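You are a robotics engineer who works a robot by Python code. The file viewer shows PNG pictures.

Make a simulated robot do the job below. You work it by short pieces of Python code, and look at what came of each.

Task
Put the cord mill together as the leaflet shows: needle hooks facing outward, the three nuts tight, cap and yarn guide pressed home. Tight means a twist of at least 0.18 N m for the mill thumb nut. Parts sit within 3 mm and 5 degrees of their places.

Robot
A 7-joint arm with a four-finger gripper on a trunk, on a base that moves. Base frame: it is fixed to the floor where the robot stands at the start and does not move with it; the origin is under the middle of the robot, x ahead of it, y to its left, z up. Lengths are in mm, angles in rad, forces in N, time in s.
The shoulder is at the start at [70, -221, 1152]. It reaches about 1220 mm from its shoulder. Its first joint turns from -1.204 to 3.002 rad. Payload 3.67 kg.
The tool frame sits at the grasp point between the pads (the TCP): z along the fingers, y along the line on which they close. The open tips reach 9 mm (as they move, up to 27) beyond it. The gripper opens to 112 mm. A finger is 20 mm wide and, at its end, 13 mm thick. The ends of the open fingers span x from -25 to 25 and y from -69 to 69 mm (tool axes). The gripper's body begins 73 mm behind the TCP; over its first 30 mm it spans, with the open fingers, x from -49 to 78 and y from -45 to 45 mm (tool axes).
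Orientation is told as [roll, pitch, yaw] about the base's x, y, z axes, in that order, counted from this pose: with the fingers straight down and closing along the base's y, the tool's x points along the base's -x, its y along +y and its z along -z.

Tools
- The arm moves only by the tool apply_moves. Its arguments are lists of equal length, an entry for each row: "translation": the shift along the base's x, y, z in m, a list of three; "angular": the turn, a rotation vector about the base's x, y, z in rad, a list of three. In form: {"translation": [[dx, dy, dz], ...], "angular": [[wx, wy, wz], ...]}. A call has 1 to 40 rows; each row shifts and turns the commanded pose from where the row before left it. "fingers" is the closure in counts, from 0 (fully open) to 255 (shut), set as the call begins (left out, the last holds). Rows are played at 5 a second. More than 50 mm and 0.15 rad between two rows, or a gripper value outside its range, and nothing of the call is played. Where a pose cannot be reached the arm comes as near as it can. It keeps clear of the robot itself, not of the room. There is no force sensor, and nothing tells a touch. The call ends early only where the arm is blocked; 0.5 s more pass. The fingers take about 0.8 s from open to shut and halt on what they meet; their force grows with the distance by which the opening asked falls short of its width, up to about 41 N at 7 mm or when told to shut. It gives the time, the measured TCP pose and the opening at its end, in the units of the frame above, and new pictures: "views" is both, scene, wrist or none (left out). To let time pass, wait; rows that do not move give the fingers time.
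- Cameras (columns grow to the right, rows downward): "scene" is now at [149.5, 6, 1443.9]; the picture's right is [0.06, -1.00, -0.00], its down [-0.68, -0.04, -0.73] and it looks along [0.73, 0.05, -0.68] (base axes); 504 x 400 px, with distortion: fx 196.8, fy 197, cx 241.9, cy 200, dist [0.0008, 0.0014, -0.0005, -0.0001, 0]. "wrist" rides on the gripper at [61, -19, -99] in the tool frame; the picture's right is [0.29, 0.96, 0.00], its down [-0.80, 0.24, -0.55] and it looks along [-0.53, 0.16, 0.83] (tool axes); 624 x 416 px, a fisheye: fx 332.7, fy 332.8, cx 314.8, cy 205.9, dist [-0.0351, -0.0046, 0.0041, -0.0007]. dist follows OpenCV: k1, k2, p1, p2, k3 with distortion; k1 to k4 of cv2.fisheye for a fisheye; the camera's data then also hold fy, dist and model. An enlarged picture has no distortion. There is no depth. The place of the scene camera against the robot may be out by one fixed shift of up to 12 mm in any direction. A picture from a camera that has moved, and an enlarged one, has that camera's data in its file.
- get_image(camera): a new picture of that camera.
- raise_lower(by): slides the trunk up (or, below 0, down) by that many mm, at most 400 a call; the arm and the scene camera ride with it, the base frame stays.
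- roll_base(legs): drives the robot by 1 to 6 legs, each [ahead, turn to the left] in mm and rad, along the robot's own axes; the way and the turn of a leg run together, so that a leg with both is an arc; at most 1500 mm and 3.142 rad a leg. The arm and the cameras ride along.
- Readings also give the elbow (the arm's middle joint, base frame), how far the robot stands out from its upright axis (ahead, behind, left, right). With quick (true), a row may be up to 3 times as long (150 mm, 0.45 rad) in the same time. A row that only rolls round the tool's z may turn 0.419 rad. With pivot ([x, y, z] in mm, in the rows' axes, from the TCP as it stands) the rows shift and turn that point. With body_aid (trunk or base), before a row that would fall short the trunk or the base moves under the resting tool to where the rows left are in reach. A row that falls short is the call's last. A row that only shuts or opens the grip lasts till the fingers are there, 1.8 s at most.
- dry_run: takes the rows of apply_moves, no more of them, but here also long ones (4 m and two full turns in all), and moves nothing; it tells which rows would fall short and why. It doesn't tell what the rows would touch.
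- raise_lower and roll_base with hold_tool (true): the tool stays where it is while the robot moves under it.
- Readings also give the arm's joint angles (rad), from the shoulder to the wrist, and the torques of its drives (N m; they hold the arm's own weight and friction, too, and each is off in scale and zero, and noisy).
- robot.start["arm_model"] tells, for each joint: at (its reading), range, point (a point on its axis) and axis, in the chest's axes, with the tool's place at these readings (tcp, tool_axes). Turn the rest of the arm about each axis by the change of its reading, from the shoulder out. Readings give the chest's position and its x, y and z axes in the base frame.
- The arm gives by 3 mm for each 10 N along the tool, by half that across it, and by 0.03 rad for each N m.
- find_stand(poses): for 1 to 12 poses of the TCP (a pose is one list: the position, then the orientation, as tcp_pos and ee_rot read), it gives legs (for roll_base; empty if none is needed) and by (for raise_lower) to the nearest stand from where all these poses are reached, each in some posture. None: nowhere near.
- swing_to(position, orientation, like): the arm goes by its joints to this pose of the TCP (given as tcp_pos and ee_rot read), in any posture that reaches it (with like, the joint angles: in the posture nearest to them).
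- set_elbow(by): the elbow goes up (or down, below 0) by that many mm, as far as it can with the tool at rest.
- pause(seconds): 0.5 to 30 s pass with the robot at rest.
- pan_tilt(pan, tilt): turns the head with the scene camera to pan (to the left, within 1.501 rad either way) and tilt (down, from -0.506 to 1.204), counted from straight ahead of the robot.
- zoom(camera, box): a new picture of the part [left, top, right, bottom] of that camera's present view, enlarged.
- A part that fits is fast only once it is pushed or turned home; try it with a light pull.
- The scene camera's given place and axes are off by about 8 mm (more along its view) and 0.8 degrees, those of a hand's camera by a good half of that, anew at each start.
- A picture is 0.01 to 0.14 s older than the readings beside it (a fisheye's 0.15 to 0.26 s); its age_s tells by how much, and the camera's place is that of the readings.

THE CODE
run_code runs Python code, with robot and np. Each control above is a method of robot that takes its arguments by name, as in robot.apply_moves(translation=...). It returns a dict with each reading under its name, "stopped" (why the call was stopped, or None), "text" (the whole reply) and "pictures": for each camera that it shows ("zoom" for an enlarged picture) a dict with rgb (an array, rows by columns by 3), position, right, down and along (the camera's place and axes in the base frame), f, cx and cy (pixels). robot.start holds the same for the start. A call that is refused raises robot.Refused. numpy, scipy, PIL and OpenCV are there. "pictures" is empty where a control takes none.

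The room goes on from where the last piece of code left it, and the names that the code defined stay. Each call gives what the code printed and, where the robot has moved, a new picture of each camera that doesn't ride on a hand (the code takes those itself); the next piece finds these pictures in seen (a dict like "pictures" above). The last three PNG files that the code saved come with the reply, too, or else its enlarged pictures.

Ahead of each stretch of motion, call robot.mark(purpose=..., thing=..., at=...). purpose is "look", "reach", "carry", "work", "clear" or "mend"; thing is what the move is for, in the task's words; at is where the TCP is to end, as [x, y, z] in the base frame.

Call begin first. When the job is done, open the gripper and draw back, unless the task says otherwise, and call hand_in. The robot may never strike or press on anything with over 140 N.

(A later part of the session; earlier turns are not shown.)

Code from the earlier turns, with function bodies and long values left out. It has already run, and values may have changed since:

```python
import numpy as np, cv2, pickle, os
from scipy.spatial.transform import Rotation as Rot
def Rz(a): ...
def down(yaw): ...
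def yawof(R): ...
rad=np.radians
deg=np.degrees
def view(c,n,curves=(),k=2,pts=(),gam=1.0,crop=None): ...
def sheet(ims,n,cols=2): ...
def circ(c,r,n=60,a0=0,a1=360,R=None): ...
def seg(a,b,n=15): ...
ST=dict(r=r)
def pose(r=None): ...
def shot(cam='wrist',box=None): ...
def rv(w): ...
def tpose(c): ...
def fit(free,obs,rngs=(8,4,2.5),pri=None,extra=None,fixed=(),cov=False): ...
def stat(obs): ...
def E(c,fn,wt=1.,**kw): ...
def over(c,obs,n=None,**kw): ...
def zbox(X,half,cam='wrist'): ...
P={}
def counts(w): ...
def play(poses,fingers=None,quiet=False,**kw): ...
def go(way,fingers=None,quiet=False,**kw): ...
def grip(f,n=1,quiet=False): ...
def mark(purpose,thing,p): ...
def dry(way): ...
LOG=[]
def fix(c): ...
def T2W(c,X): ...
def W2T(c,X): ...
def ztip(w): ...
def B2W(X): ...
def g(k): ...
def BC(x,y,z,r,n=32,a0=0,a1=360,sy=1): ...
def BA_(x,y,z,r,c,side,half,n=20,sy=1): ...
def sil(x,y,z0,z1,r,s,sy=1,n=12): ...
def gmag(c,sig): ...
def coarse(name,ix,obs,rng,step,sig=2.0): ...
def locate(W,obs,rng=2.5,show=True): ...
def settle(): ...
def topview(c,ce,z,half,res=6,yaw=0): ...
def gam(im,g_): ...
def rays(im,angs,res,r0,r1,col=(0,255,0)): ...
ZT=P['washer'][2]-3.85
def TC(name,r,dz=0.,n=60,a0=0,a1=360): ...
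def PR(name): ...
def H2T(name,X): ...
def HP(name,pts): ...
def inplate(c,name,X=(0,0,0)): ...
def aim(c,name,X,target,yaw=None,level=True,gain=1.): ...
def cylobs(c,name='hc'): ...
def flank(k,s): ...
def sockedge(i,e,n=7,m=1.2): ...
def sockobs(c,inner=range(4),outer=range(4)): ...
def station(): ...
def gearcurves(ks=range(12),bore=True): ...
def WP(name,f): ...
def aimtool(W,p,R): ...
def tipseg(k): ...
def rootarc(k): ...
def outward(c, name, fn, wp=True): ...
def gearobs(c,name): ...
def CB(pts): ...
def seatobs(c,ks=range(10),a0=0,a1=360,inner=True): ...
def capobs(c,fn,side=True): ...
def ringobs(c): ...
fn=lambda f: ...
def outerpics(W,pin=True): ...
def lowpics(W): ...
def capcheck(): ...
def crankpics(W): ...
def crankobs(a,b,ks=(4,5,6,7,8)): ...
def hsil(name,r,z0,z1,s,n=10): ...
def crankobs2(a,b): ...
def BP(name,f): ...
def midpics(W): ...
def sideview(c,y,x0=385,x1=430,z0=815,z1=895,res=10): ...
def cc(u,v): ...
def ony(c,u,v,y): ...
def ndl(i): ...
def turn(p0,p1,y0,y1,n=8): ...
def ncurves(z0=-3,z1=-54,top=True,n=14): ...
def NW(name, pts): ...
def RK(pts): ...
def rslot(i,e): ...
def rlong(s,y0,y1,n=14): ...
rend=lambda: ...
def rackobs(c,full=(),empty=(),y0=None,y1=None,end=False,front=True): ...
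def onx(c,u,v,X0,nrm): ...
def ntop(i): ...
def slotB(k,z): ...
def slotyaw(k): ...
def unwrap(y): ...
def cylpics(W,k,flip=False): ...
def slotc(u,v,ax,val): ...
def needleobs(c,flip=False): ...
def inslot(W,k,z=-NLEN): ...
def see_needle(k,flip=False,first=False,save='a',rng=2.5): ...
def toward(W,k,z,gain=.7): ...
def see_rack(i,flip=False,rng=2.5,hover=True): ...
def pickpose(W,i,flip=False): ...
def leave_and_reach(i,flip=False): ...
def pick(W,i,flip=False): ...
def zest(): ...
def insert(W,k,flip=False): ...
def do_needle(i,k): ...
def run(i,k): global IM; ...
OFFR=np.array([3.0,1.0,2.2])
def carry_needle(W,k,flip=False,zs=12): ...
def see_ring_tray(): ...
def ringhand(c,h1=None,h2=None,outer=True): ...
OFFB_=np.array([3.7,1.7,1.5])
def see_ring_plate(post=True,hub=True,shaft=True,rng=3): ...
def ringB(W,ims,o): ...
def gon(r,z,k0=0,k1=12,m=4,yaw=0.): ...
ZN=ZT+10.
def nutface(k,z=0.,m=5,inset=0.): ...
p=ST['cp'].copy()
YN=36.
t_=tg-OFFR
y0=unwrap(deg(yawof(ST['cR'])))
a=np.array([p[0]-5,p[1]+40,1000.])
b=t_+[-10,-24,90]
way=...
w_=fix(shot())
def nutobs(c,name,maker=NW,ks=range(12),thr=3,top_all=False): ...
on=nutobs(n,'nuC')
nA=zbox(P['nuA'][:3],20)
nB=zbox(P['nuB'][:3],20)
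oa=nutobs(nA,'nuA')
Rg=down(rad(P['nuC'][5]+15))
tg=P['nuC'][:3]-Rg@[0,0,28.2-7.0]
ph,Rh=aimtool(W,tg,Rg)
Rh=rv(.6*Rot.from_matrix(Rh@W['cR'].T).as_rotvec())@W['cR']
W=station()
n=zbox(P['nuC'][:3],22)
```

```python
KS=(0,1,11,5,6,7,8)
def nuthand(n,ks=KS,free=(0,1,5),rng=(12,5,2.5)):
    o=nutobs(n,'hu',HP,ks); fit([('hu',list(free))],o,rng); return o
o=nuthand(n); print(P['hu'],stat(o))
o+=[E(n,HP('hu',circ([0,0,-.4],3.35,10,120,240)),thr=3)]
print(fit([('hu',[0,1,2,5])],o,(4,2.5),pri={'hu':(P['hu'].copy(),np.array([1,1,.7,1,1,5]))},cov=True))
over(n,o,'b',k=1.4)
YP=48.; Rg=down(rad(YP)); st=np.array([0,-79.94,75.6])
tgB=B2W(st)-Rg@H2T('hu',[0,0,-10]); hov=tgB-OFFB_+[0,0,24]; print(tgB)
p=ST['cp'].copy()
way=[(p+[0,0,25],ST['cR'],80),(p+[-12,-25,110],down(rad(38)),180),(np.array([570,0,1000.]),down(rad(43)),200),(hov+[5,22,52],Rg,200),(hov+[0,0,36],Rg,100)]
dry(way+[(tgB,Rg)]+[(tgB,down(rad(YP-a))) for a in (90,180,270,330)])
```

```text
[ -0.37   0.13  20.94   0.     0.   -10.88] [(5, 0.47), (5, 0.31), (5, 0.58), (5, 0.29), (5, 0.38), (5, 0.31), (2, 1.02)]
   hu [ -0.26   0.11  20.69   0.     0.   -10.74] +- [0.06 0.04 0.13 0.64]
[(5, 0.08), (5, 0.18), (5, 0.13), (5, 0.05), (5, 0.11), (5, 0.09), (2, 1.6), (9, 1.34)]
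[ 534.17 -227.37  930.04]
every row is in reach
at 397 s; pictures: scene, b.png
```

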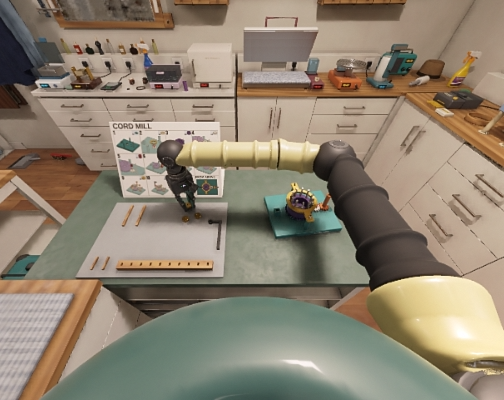

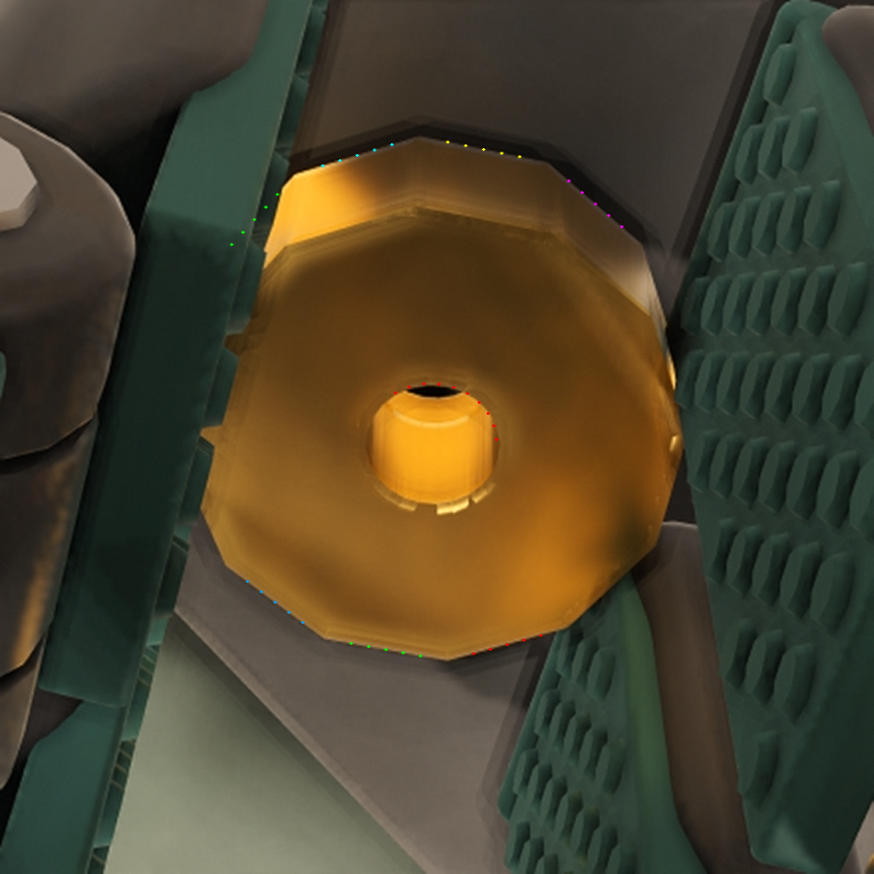

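```python
KS=(0,1,11,5,6,7)
mark('carry','nut',tgB)
go(way,acc=3,quiet=True); go([(hov,None,55)]); settle()
W=station(); n=zbox(T2W(W,P['hu'][:3]),22); F=zbox(B2W([0,-80,62]),30); w_=fix(shot())
o=nuthand(n,KS); print(P['hu'],stat(o))
sheet([over(n,o,None,k=1),view(F,None,[BC(0,'py','sz','srt',sy=-1)(F),BC(0,'py',63.6,3.7,sy=-1)(F)],k=1),view(w_,None,k=1)],'a',3)
```

```text
t 403.1 p [ 532.3  -230.33  953.3 ] yaw 48.1 err [ 1.83 -1.26  0.76] mrad [ 3.7 -3.3  1.9] w 22.7 j [1.511, 1.096, 1.716, 2.334, 1.611, 1.651, -2.745] tq [29.33, 2.8, 16.87, 1.29, -0.23, 0.0, 0.03] 
[ -0.3    0.1   20.69   0.     0.   -10.28] [(5, 0.04), (5, 0.13), (5, 0.08), (5, 0.13), (5, 0.08), (5, 0.06)]
at 404 s; pictures: scene, a.png
```

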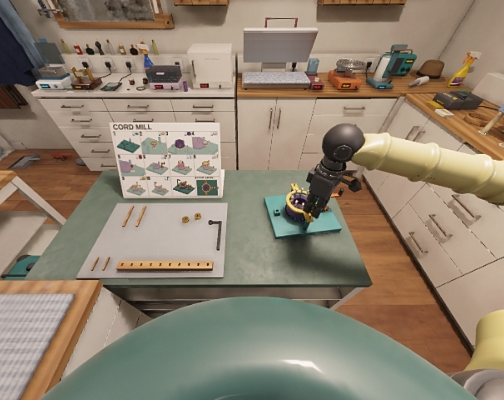

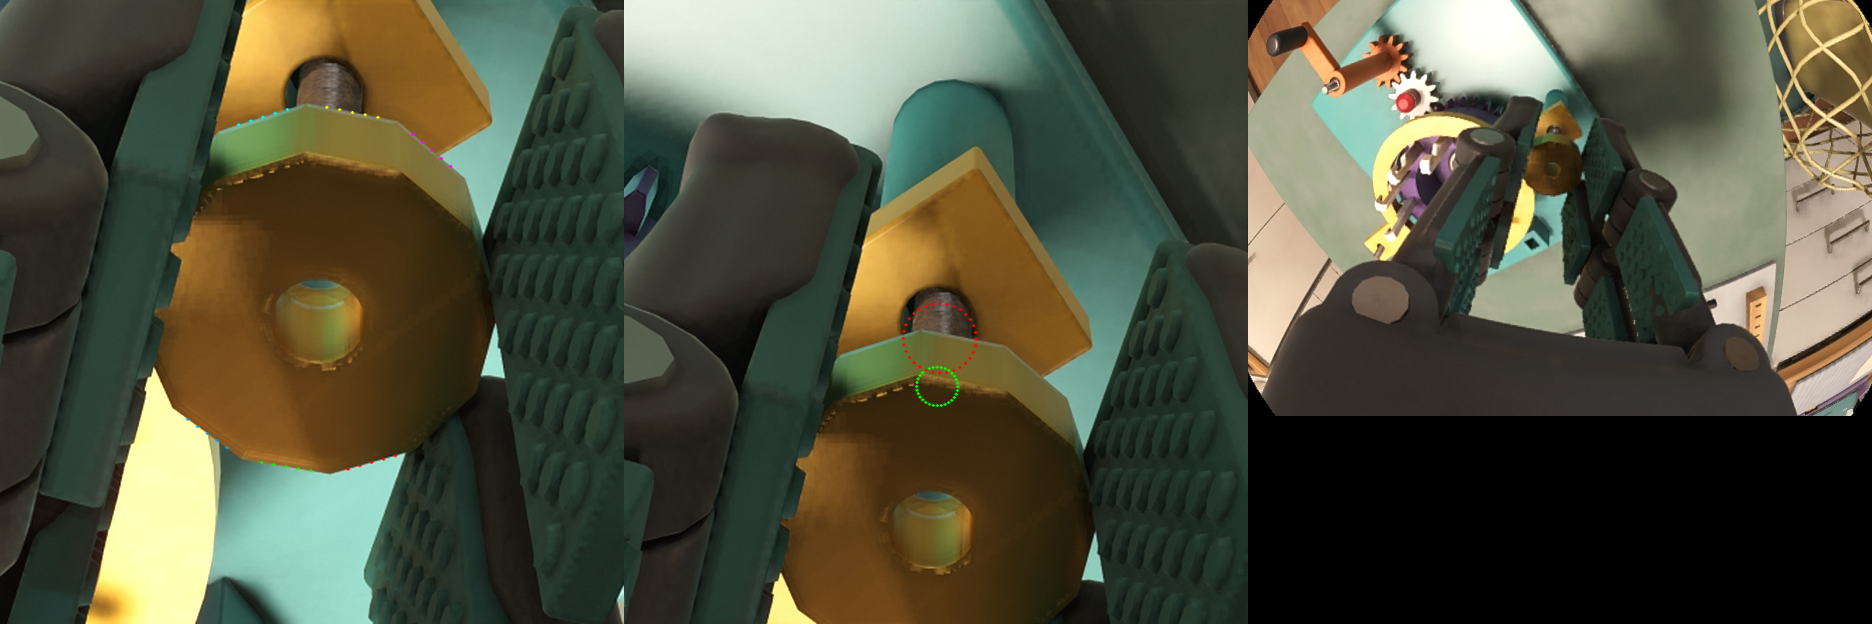

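```python
Pn=zbox(B2W([102,0,80]),18); K=zbox(B2W([66,0,31]),16); Fs=zbox(B2W([0,80,70]),18)
o=[E(F,BA_(0,'py',0,'pr',F,0,60,16,sy=-1),thr=3)]+[E(F,sil(0,'py',6,26,'pr',s,sy=-1),thr=3,near=.3) for s in (1,-1)]
o+=[E(Pn,BC('shx',0,'shz',2.0,20),thr=3,near=.5)]+[E(Pn,sil('shx',0,78,85,2.9,s),thr=3,near=.5) for s in (1,-1)]
o+=[E(Fs,BC(0,'py','sz','srt',16),thr=3,near=.5)]+[E(Fs,sil(0,'py',65,74,2.9,s),thr=3,near=.5) for s in (1,-1)]
locate(W,o,3); print(stat(o))
print(inplate(W,'hu',[0,0,-10]))
cv=[BC(0,'py',63.6,3.0,sy=-1)(F),B2W(np.r_[seg([10,-60,63.6],[10,-92,63.6]),seg([10,-92,63.6],[-10,-92,63.6])]),sil(0,'py',60,70,2.9,1,sy=-1)(F),sil(0,'py',60,70,2.9,-1,sy=-1)(F)]
sheet([view(F,None,[x['fn'](F) for x in o if x['c'] is F]+cv,k=1.4),over(Pn,o,None,k=1.4),over(Fs,o,None,k=1.4),view(K,None,[B2W(circ(P['kB'][:3],3.53))],k=1.4)],'a',2)
```

```text
loc n403.6 vis-cmd [3.33 0.98 0.84] [ 4.87 -3.58  1.03] pts 122 res 0.27 max 1.23
[(15, 0.28), (12, 0.13), (12, 0.52), (20, 0.22), (12, 0.27), (12, 1.23), (15, 0.22), (12, 0.66), (12, 0.26)]
(array([  0.52, -80.24,  98.95]), array([ 4.36, -4.18]), np.float64(120.24012528211394))
at 404 s; pictures: a.png
```

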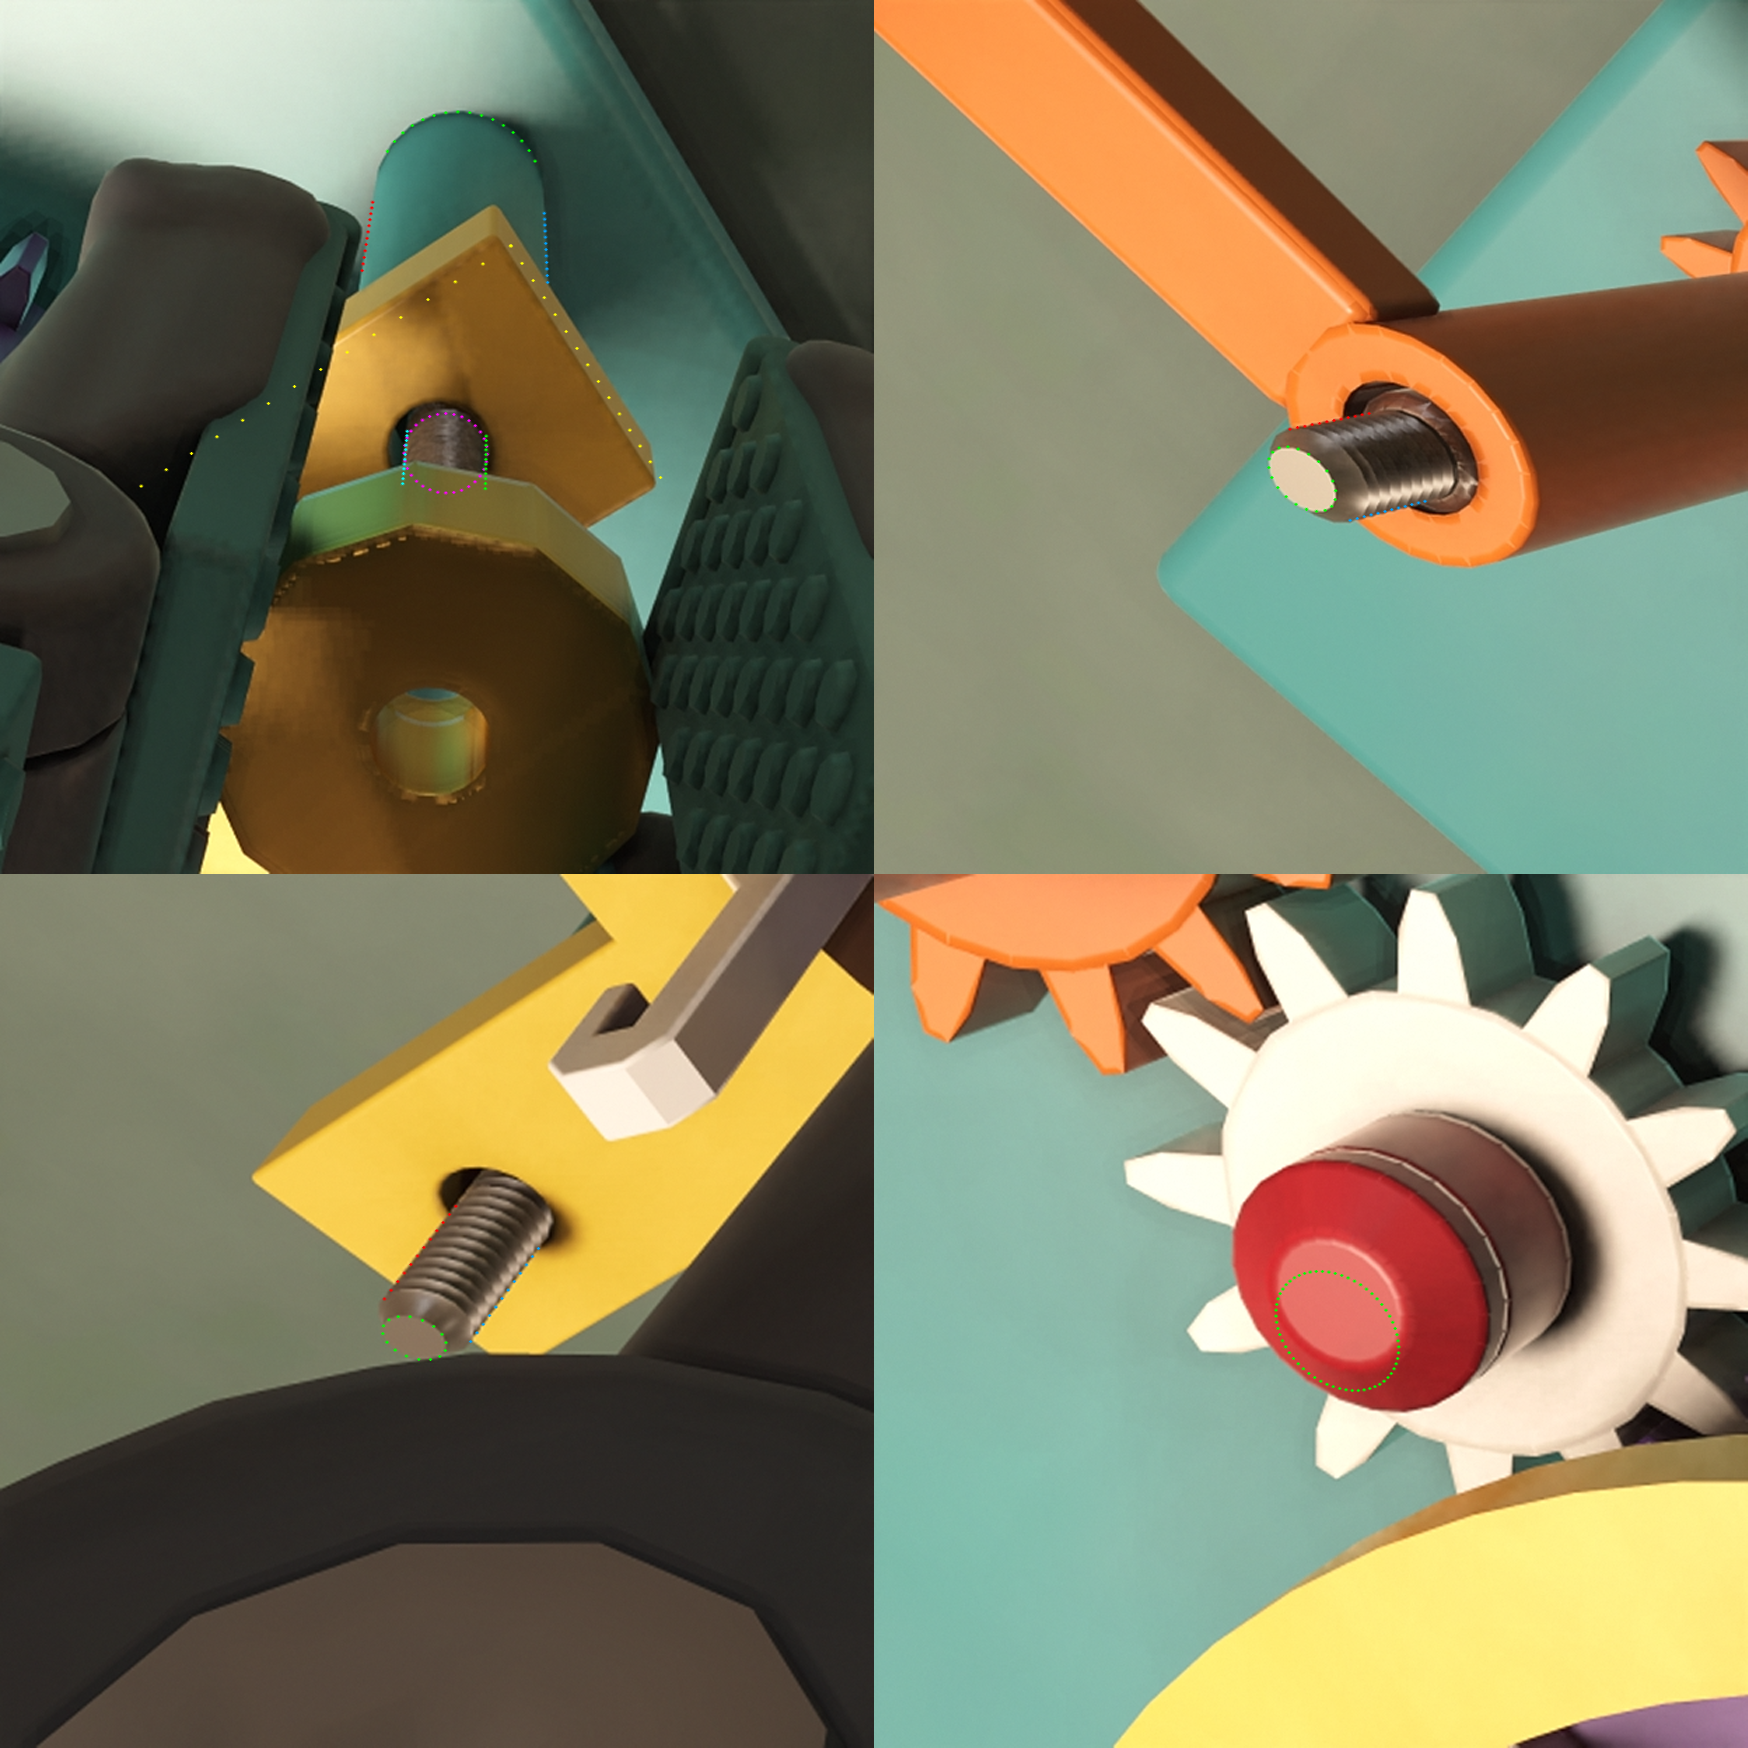

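```python
P['tabN']=np.array([10.9,-91.6])
def tabN_obs(F):
    return [E(F,lambda c:B2W(seg([P['tabN'][0],-83,55.9],[P['tabN'][0],-90,55.9],8)),thr=3,near=.3),E(F,lambda c:B2W(seg([9,P['tabN'][1],55.9],[-2,P['tabN'][1],55.9],10)),thr=3,near=.3)]
ot=tabN_obs(F); print(fit(['tabN'],ot,(10,5,2.5),cov=True)); im0=over(F,ot,None,k=1)
def see_near(save=True,rng=2.5,far=True):
    W=station(); n=zbox(T2W(W,P['hu'][:3]),22); F=zbox(B2W([0,-80,45]),30); Pn=zbox(B2W([102,0,80]),18)
    oh=nuthand(n,KS,free=(0,1,5),rng=(8,4,2.5))
    o=[E(F,BA_(0,'py',0,'pr',F,0,60,16,sy=-1),thr=3)]+[E(F,sil(0,'py',3,15,'pr',s,sy=-1),thr=3,near=.3) for s in (1,-1)]+tabN_obs(F)
    o+=[E(Pn,BC('shx',0,'shz',2.0,20),thr=3,near=.5)]+[E(Pn,sil('shx',0,78,85,2.9,s),thr=3,near=.5) for s in (1,-1)]
    locate(W,o,rng); print(stat(o),'hu',P['hu'],stat(oh)); print('nut foot',inplate(W,'hu',[0,0,-10]))
    return W,[over(n,oh,None,k=1),over(F,o,None,k=1),over(Pn,o,None,k=1)]
ph,Rh=aim(W,'hu',[0,0,-10],[0,-79.94,77.3]); Rh=rv(.7*Rot.from_matrix(Rh@W['cR'].T).as_rotvec())@W['cR']
print(ph-ST['cp'],Rot.from_matrix(Rh@ST['cR'].T).as_rotvec()*1e3)
go([(ph+[0,0,10],Rh,30),(ph,None,25)]);settle()
W,ims=see_near(); sheet([im0]+ims,'a',2)
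```

```text
tabN [ 11.25 -91.5 ] +- [0.04 0.03]
[(8, 0.04), (10, 0.1)]
[  0.34   0.7  -21.64] [-3.41  2.5  -0.  ]
t 405.5 p [ 533.69 -229.05  932.9 ] yaw 48.1 err [ 2.88 -0.68  2.01] mrad [0.2 4.4 0.9] w 22.7 j [1.45, 1.089, 1.719, 2.33, 1.562, 1.644, -2.745] tq [32.03, 5.98, 16.62, 2.91, 0.16, 0.15, 0.02] 
loc n406.0 vis-cmd [3.17 0.47 1.2 ] [ 3.42 -1.67  0.35] pts 100 res 0.33 max 0.41
[(15, 0.41), (12, 0.29), (12, 0.24), (8, 0.38), (10, 0.15), (20, 0.25), (11, 0.38), (12, 0.39)] hu [ -0.3    0.09  20.69   0.     0.   -10.1 ] [(5, 10.35), (5, 11.09), (5, 7.47), (5, 8.94), (5, 12.41), (5, 12.87)]
nut foot (array([  0.48, -80.18,  77.66]), array([0.12, 0.82]), np.float64(120.37295884536618))
at 406 s; pictures: scene, a.png
```

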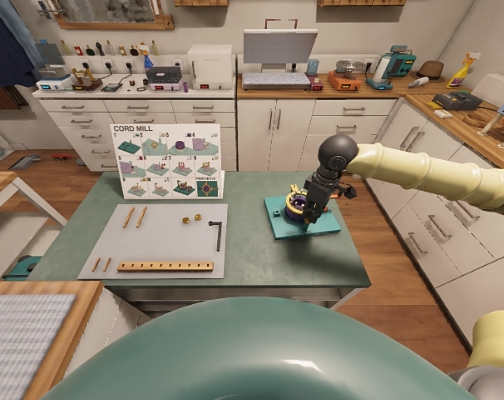

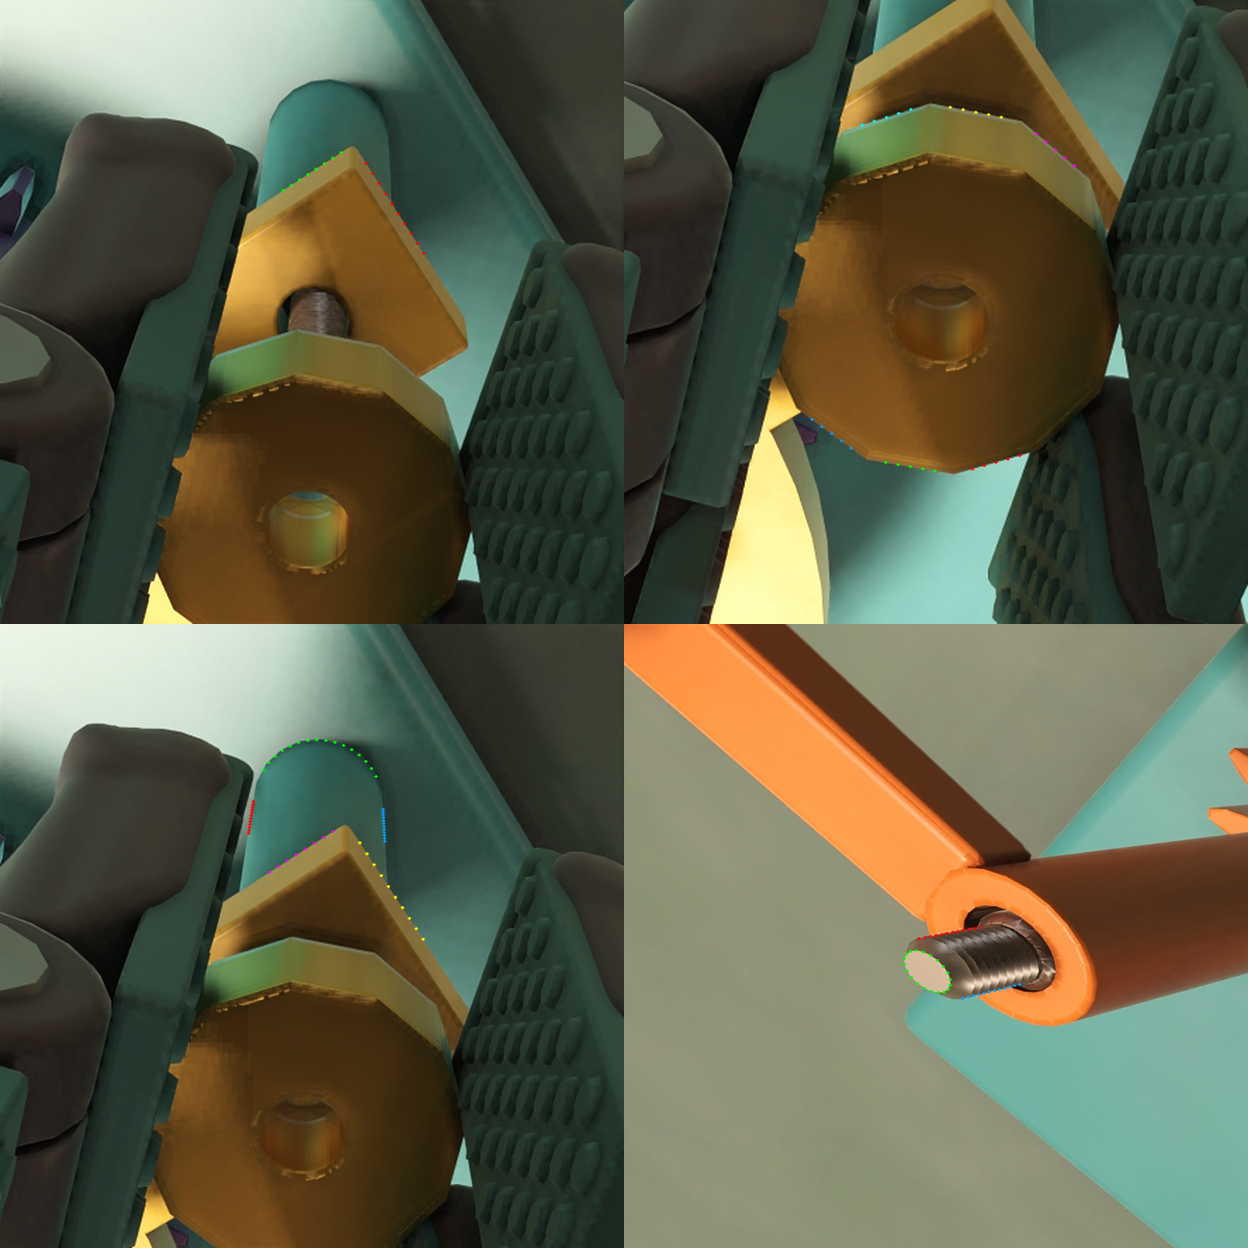

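```python
ph,Rh=aim(W,'hu',[0,0,-10],[0,-79.94,71.5]); Rh=ST['cR']
ph[:2]=ST['cp'][:2]+.8*(ph-ST['cp'])[:2]
print(ph-ST['cp'])
go([([ph[0],ph[1],ST['cp'][2]-.8],Rh,4),(ph,None,10)],acc=1);settle()
W,ims=see_near(rng=4); sheet(ims,'a',3)
```

```text
[ 0.12  0.41 -6.16]
t 407.1 p [ 532.93 -228.43  925.9 ] yaw 48.0 err [ 1.99 -0.46  1.17] mrad [ 4.  -0.3 -0.1] w 22.7 j [1.442, 1.091, 1.71, 2.332, 1.546, 1.632, -2.747] tq [28.98, 5.01, 17.08, 1.3, -0.29, 0.07, 0.04] 
loc n407.6 vis-cmd [3.62 1.16 1.23] [ 3.68 -0.43  0.45] pts 102 res 0.33 max 0.48
[(16, 0.48), (12, 0.06), (12, 0.18), (8, 0.28), (10, 0.38), (20, 0.27), (12, 0.48), (12, 0.41)] hu [ -0.3    0.09  20.69   0.     0.   -10.12] [(5, 7.48), (5, 6.39), (5, 6.93), (5, 10.85), (5, 11.72), (5, 9.99)]
nut foot (array([ -0.54, -79.51,  71.53]), array([0.54, 2.02]), np.float64(120.36538765892217))
at 408 s; pictures: scene, a.png
```

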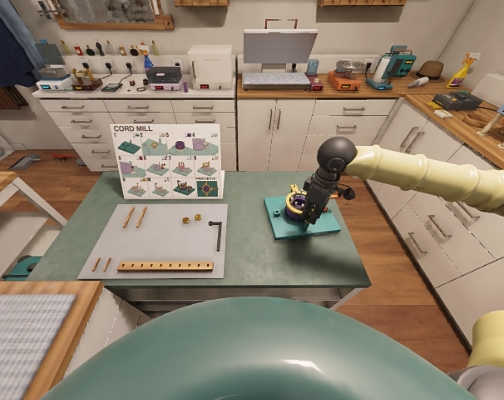

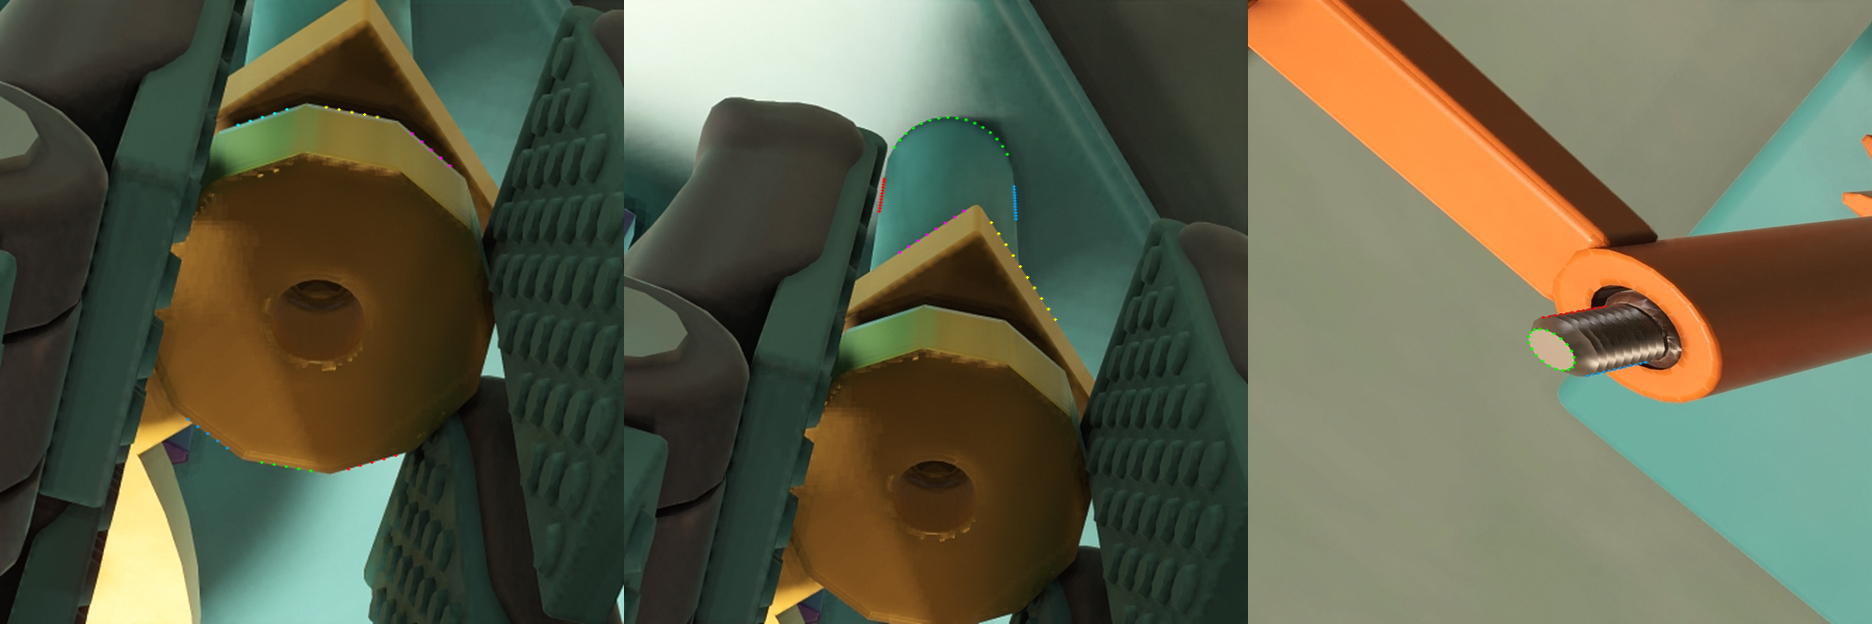

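```python
ph,Rh=aim(W,'hu',[0,0,-10],[0,-79.94,64.6]); Rh=ST['cR']
ph[:2]=ST['cp'][:2]+.5*(ph-ST['cp'])[:2]
print(ph-ST['cp'])
go([(ph,None,10)],acc=1);settle()
W,ims=see_near(rng=5); sheet(ims,'a',3)
```

```text
[-0.21 -0.29 -6.93]
t 408.7 p [ 533.59 -228.3   921.1 ] yaw 47.9 err [ 2.86 -0.04  3.29] mrad [ 4.1 -3.2 -1.1] w 22.7 j [1.438, 1.093, 1.703, 2.332, 1.538, 1.623, -2.747] tq [27.4, 4.35, 14.87, 2.23, -0.22, 0.43, -0.11] 
loc n409.2 vis-cmd [3.76 1.51 3.31] [ 4.45 -3.04  0.07] pts 101 res 0.26 max 0.45
[(15, 0.28), (12, 0.2), (12, 0.14), (8, 0.33), (10, 0.12), (20, 0.23), (12, 0.45), (12, 0.41)] hu [-0.22  0.09 20.69  0.    0.   -9.15] [(5, 10.32), (5, 13.62), (5, 4.89), (5, 6.26), (5, 12.71), (5, 16.24)]
nut foot (array([ -0.57, -79.54,  66.68]), array([ 0.96, -0.67]), np.float64(121.31031178554548))
at 409 s; pictures: scene, a.png
```

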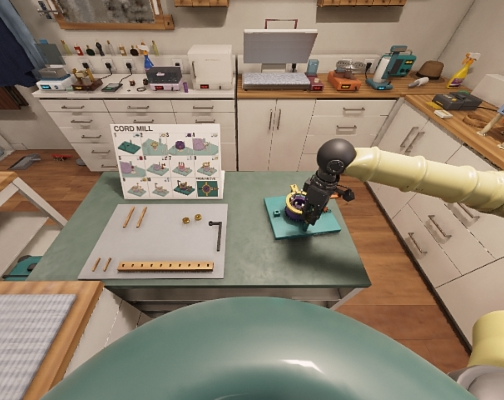

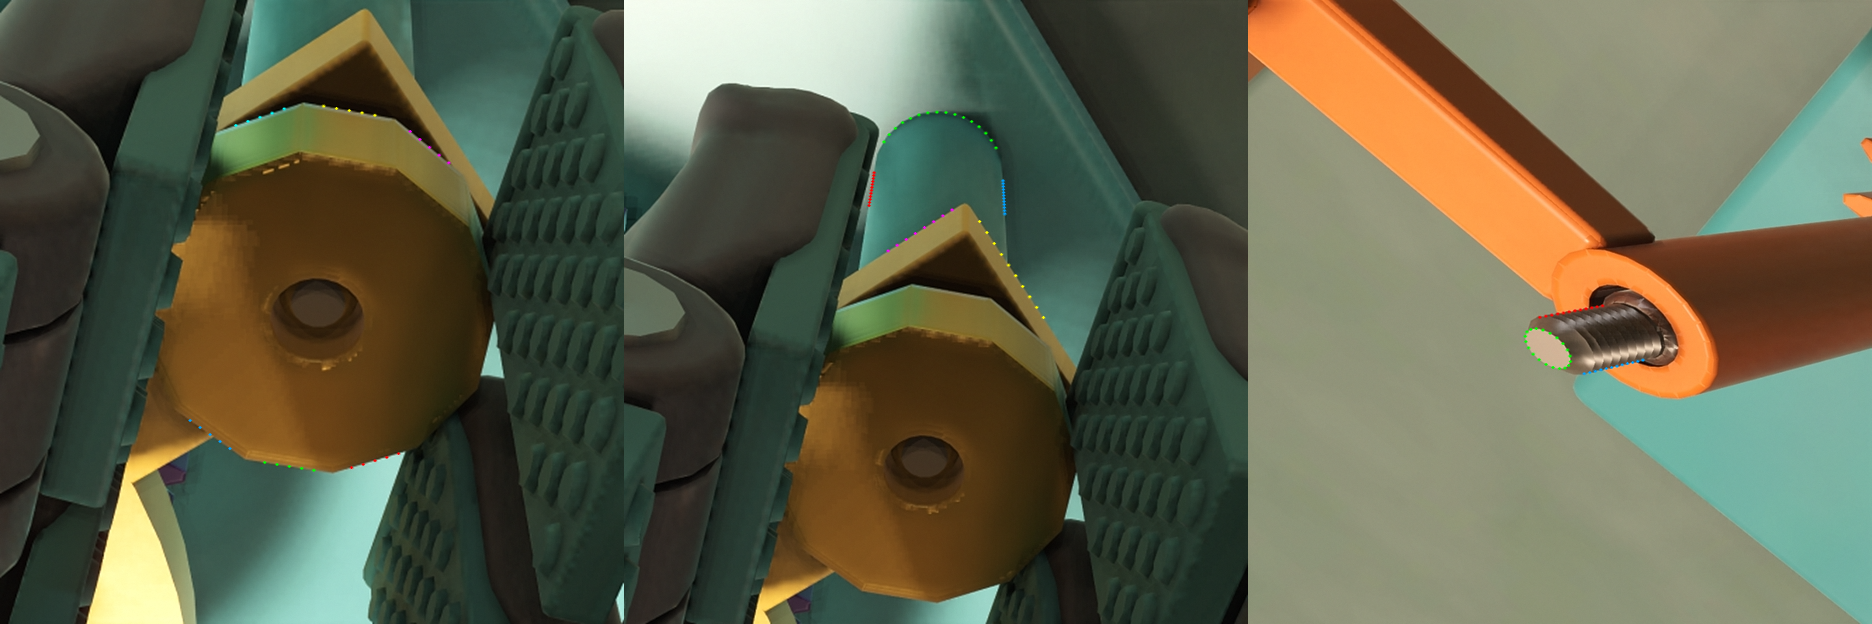

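```python
for i in range(6):
    r=robot.get_image(camera='wrist'); print(r.get('time_s'),r.get('joint torques'),r.get('joint angles'),r.get('tcp_pos'),r.get('ee_rot'))
print(r['text'])
print(robot.start['arm_model'])
L=[(l[0],l[7][6],l[8][6]) for l in LOG[-150:]]
a=np.array(L); d=np.diff(a[:,1]); 
for nm,m in (('pos',d>.05),('neg',d<-.05),('still',abs(d)<=.05)): print(nm,m.sum(),a[1:][m,2].mean(),a[1:][m,2].std())
```

```text
None None None None None
None None None None None
None None None None None
None None None None None
None None None None None
None None None None None
taken
{'at': [2.11132, -0.05568, 1.67883, 1.97135, 2.09719, 1.42873, -1.12172], 'range': [[-1.15192, 2.96706], [-0.40143, 2.56563], [-2.56563, 2.56563], [0.03491, 2.51327], [-2.86234, 2.86234], [-2.00713, 2.00713], [-3.00197, 3.00197]], 'point': [[69.8, -136.1, 0.1], [69.8, -221.4, 0.1], [203.4, -212.7, 80.3], [511.2, -156.1, 269.7], [472.7, -3.0, 266.1], [332.8, 288.2, 219.9], [332.9, 288.2, 164.9]], 'axis': [[0.0, -1.0, 0.0001], [0.5147, -0.0001, -0.8574], [0.856, 0.0557, 0.5139], [-0.5066, -0.1076, 0.8555], [-0.4286, 0.8923, -0.1416], [-0.9014, -0.4331, -0.001], [0.0009, 0.0004, -1.0]], 'slides': [False, False, False, False, False, False, False], 'tcp': [333.0, 288.3, -1.6], 'tool_axes': [[-1.0, 0.0012, -0.0009], [0.0012, 1.0, 0.0004], [0.0009, 0.0004, -1.0]]}
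pos 12 0.017499999999999998 0.07790218225441442
neg 14 -0.022857142857142854 0.0885944670497923
still 123 -0.03520325203252033 0.0848082446664711
at 409 s; pictures: none, as the robot has not moved
```

```python
P['stp']=np.array([0.,0.,-2.])
def studgauge(n,rng=(8,4,2.5),full=True):
    P['stp'][:2]=0; o=[E(n,HP('hu',lambda:circ(P['stp'],1.97,20)),thr=1.5)]
    coarse('stp',[2],o,3,.1,1.2); fit([('stp',[2])],o,rng[1:]); return o
def roll(a,dz=0.,step=.3,fingers=None,quiet=False,ease=True):
    """clockwise seen from above for a>0 (deg), about the tool's own axis"""
    n=int(np.ceil(abs(rad(a))/step)); u=np.ones(n)
    if ease and n>=3: u=np.r_[.5,np.ones(n-1),.5]
    u=np.cumsum(u)/u.sum(); p,R=ST['cp'].copy(),ST['cR'].copy()
    return play([(p-[0,0,dz*f],R@Rz(rad(a)*f)) for f in u],fingers,quiet)
NL=[]
def see_nut(tag=''):
    W=station(); n=zbox(T2W(W,P['hu'][:3]),22); oh=nuthand(n,KS,free=(0,1,5),rng=(10,5,2.5)); og=studgauge(n)
    r=ST['r']; p,R=pose(); e=Rot.from_matrix(R@ST['cR'].T).as_rotvec()*1e3
    print(tag,'hu',P['hu'],'res %.2f'%np.median([x[1] for x in stat(oh) if x[1] is not None]),'stud depth %.2f'%P['stp'][2],stat(og),'z %.1f cmd %.1f'%(p[2],ST['cp'][2]),'yawerr %.1f'%e[2],'tq7',r['joint torques'][6],'j7',r['joint angles'][6])
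    NL.append((tag,W,n)); return W,over(n,oh+og,None,k=1)
W,i0=see_nut('start')
mark('work','nut',tpose(W)[0])
roll(120); settle()
W,i1=see_nut('120')
sheet([i0,i1,view(zbox(B2W([0,0,50]),150,'scene'),None,k=1.2)],'a',3)
```

```text
start hu [-0.22  0.09 20.69  0.    0.   -9.16] res 0.17 stud depth -2.80 [(18, 0.81)] z 921.1 cmd 917.8 yawerr -1.1 tq7 -0.06 j7 -2.747
t 411.2 p [ 533.52 -228.18  920.7 ] yaw -72.1 err [2.79 0.08 2.89] mrad [ 3.4 -2.5 -1.7] w 22.0 j [1.461, 1.091, 1.698, 2.334, 1.553, 1.63, -0.649] tq [27.97, 4.47, 15.2, 1.38, -0.35, 0.22, -0.08] 
120 hu [-0.2   0.11 20.69  0.    0.   -8.18] res 0.23 stud depth -2.46 [(16, 0.36)] z 920.7 cmd 917.8 yawerr -1.7 tq7 0.01 j7 -0.649
at 412 s; pictures: scene, a.png
```

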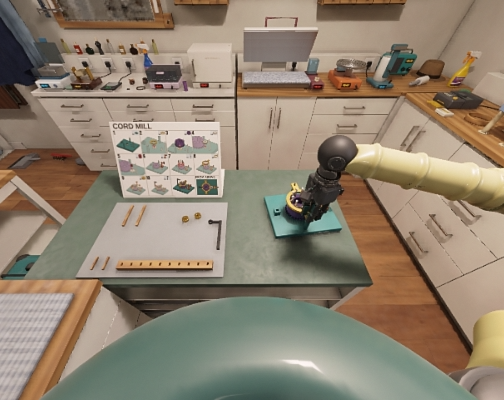

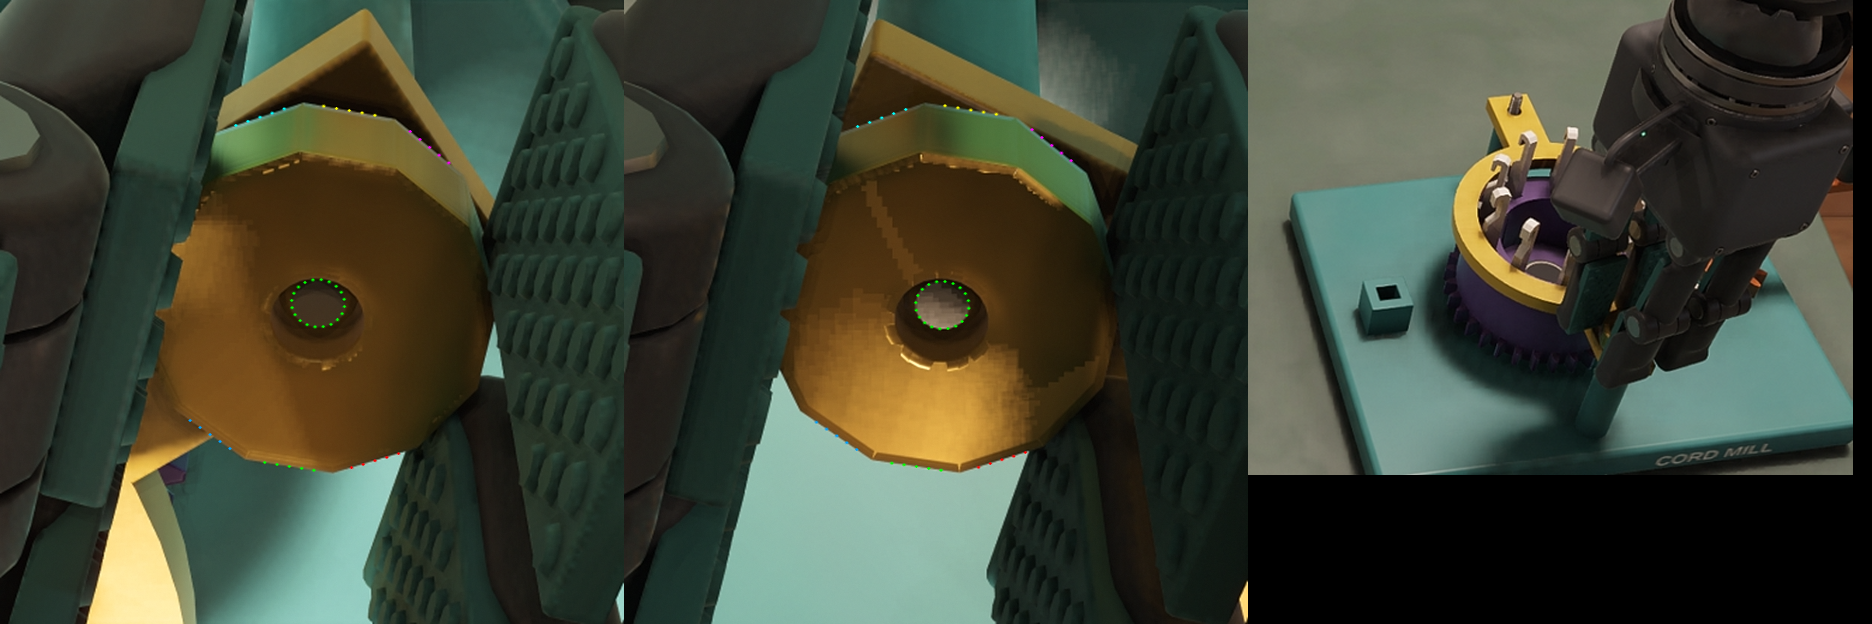

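```python
roll(200,step=.38); settle()
W,i1=see_nut('320')
sheet([i1,view(zbox(B2W([0,0,50]),150,'scene'),None,k=1.5)],'a',2)
```

```text
t 414.2 p [ 533.79 -227.94  920.1 ] yaw 87.8 err [3.06 0.32 2.29] mrad [ 0.4 -1.4 -3.2] w 22.0 j [1.447, 1.091, 1.707, 2.332, 1.546, 1.63, 2.843] tq [27.75, 5.62, 15.57, 3.01, 0.24, 0.51, -0.05] 
320 hu [-0.26  0.1  20.69  0.    0.   -7.28] res 0.06 stud depth -1.97 [(20, 0.57)] z 920.1 cmd 917.8 yawerr -5.2 tq7 0.0 j7 2.845
at 415 s; pictures: scene, a.png
```

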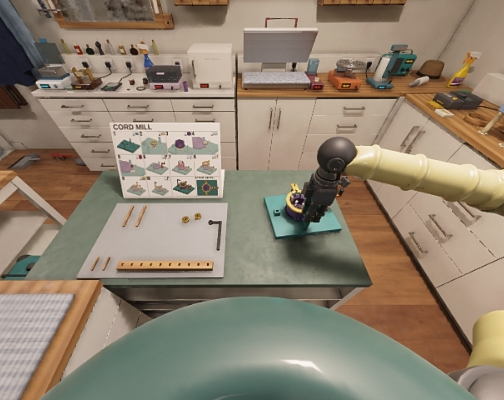

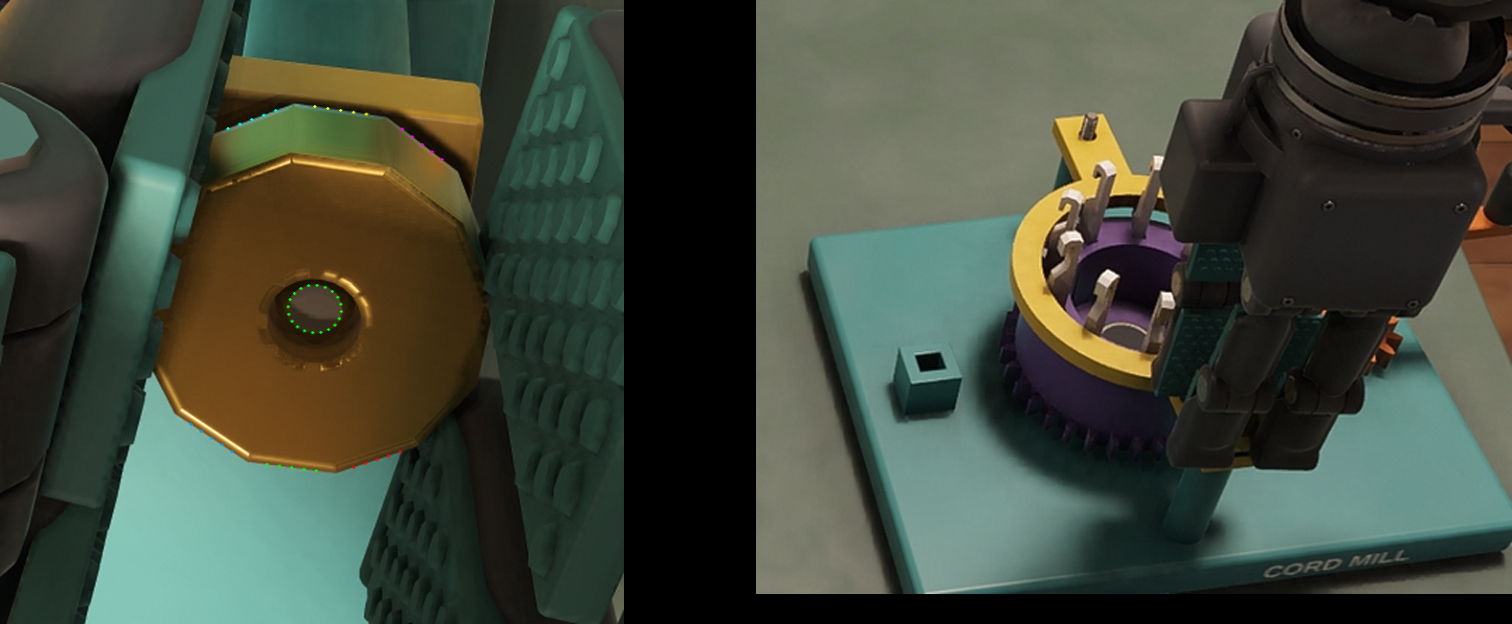

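```python
def roll(a,dz=0.,step=.38,fingers=None,quiet=False,ease=True):
    n=int(np.ceil(abs(rad(a))/step)); u=np.ones(n)
    if ease and n>=3: u=np.r_[.5,np.ones(n-1),.5]
    u=np.cumsum(u)/u.sum(); p,R=ST['cp'].copy(),ST['cR'].copy()
    return play(([(p,R)] if fingers is not None else [])+[(p-[0,0,dz*f],R@Rz(rad(a)*f)) for f in u],fingers,quiet)
print(counts(27.4),counts(21.6))
roll(-322.7,step=.4,fingers=counts(27.4)); settle()
P['hu'][5]=0; P['hu'][2]=19.6
W,i1=see_nut('back')
sheet([i1,view(zbox(B2W([0,0,50]),150,'scene'),None,k=1.5)],'a',2)
```

```text
192 205
t 418.8 p [ 532.44 -228.71  918.3 ] yaw 50.6 err [ 1.71 -0.45  0.49] mrad [ 1.6  1.6 -2.2] w 28.2 j [1.445, 1.093, 1.693, 2.332, 1.539, 1.621, -2.793] tq [29.51, 3.22, 16.96, 3.53, -0.12, 0.02, -0.04] 
back hu [-0.33  1.48 19.6   0.    0.    0.85] res 0.51 stud depth -0.34 [(11, 1.42)] z 918.0 cmd 917.8 yawerr -3.2 tq7 0.13 j7 -2.791
at 419 s; pictures: scene, a.png
```

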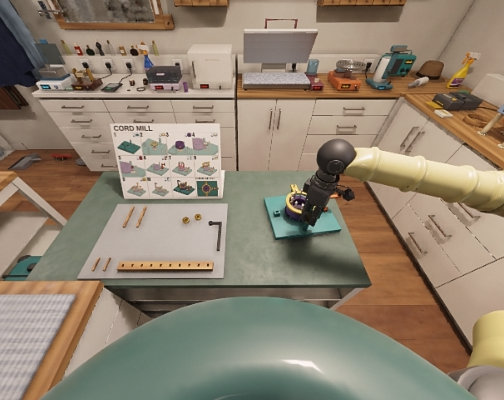

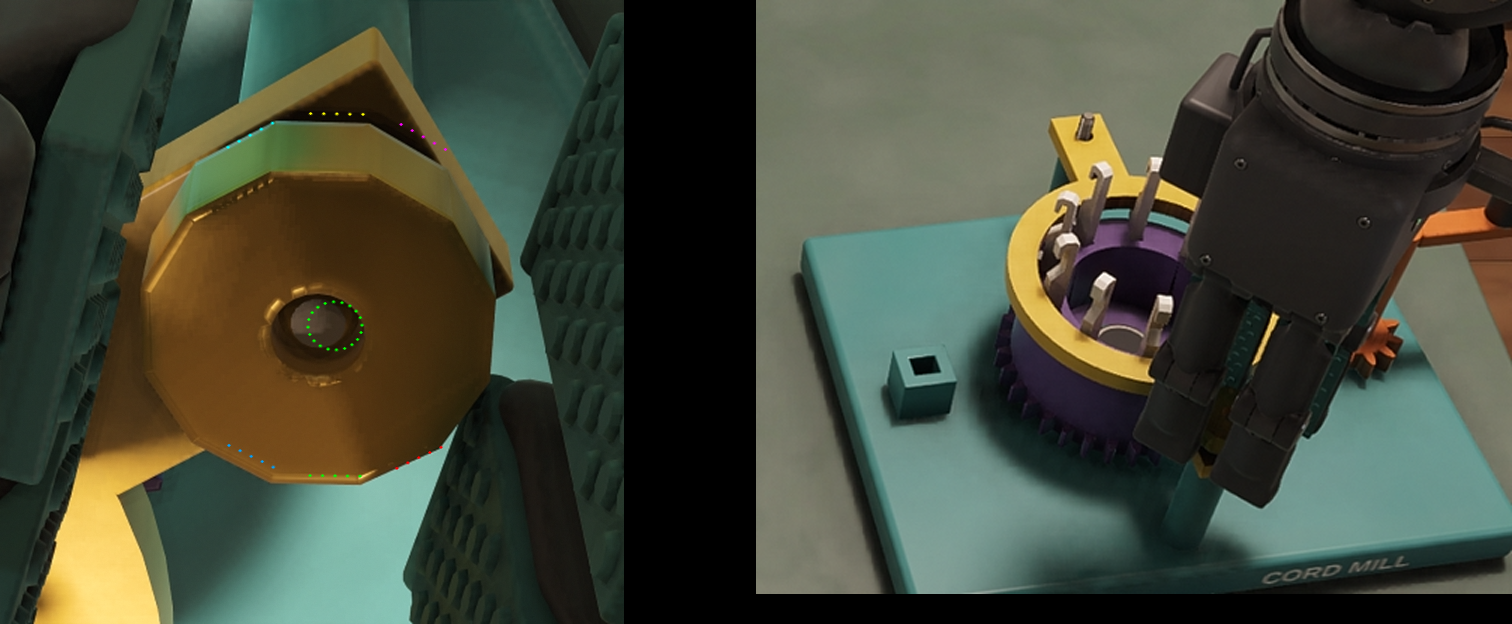

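```python
def nuthand(n,ks=KS,free=(0,1,5),rng=(6,4,2.5),search=True):
    o=nutobs(n,'hu',HP,ks)
    if search: coarse('hu',[0,1,5],o,[2.0,2.0,15],[.15,.15,1.5],2.0)
    fit([('hu',list(free))],o,rng); return o
P['hu']=np.array([-.3,0,18.7,0,0,0.])
W,i1=see_nut('back')
n=NL[-1][2]
o=nutobs(n,'hu',HP,(0,1,11,10,2,4,5,6,7,8,9)); print(fit([('hu',[0,1,2,5])],o,(4,2.5),cov=True))
W,ims=see_near(); 
sheet([i1,over(n,o,None,k=1),ims[1]],'a',3)
```

```text
back hu [-0.89  0.36 18.7   0.    0.   -0.24] res 0.38 stud depth -1.97 [(20, 0.33)] z 918.0 cmd 917.8 yawerr -3.2 tq7 0.13 j7 -2.791
   hu [-1.01  0.39 18.96  0.    0.   -0.17] +- [0.05 0.02 0.1  0.51]
[(5, 0.14), (5, 0.18), (5, 0.18), (5, 0.08), (5, 0.14), (5, 0.27), (5, 0.02), (5, 0.08), (5, 0.09), (5, 0.12), (1, 0.69)]
loc n419.3 vis-cmd [3.63 0.73 0.79] [ 3.82  1.87 -2.73] pts 102 res 0.34 max 0.53
[(16, 0.28), (12, 0.53), (12, 0.37), (8, 0.45), (10, 0.28), (20, 0.23), (12, 0.48), (12, 0.32)] hu [-1.    0.34 18.96  0.    0.   -0.29] [(5, 19.68), (5, 15.72), (5, 19.65), (5, 21.47), (5, 21.85), (5, 16.58)]
nut foot (array([ -0.54, -79.53,  65.89]), array([0.99, 4.29]), np.float64(132.71438192321799))
at 419 s; pictures: a.png
```

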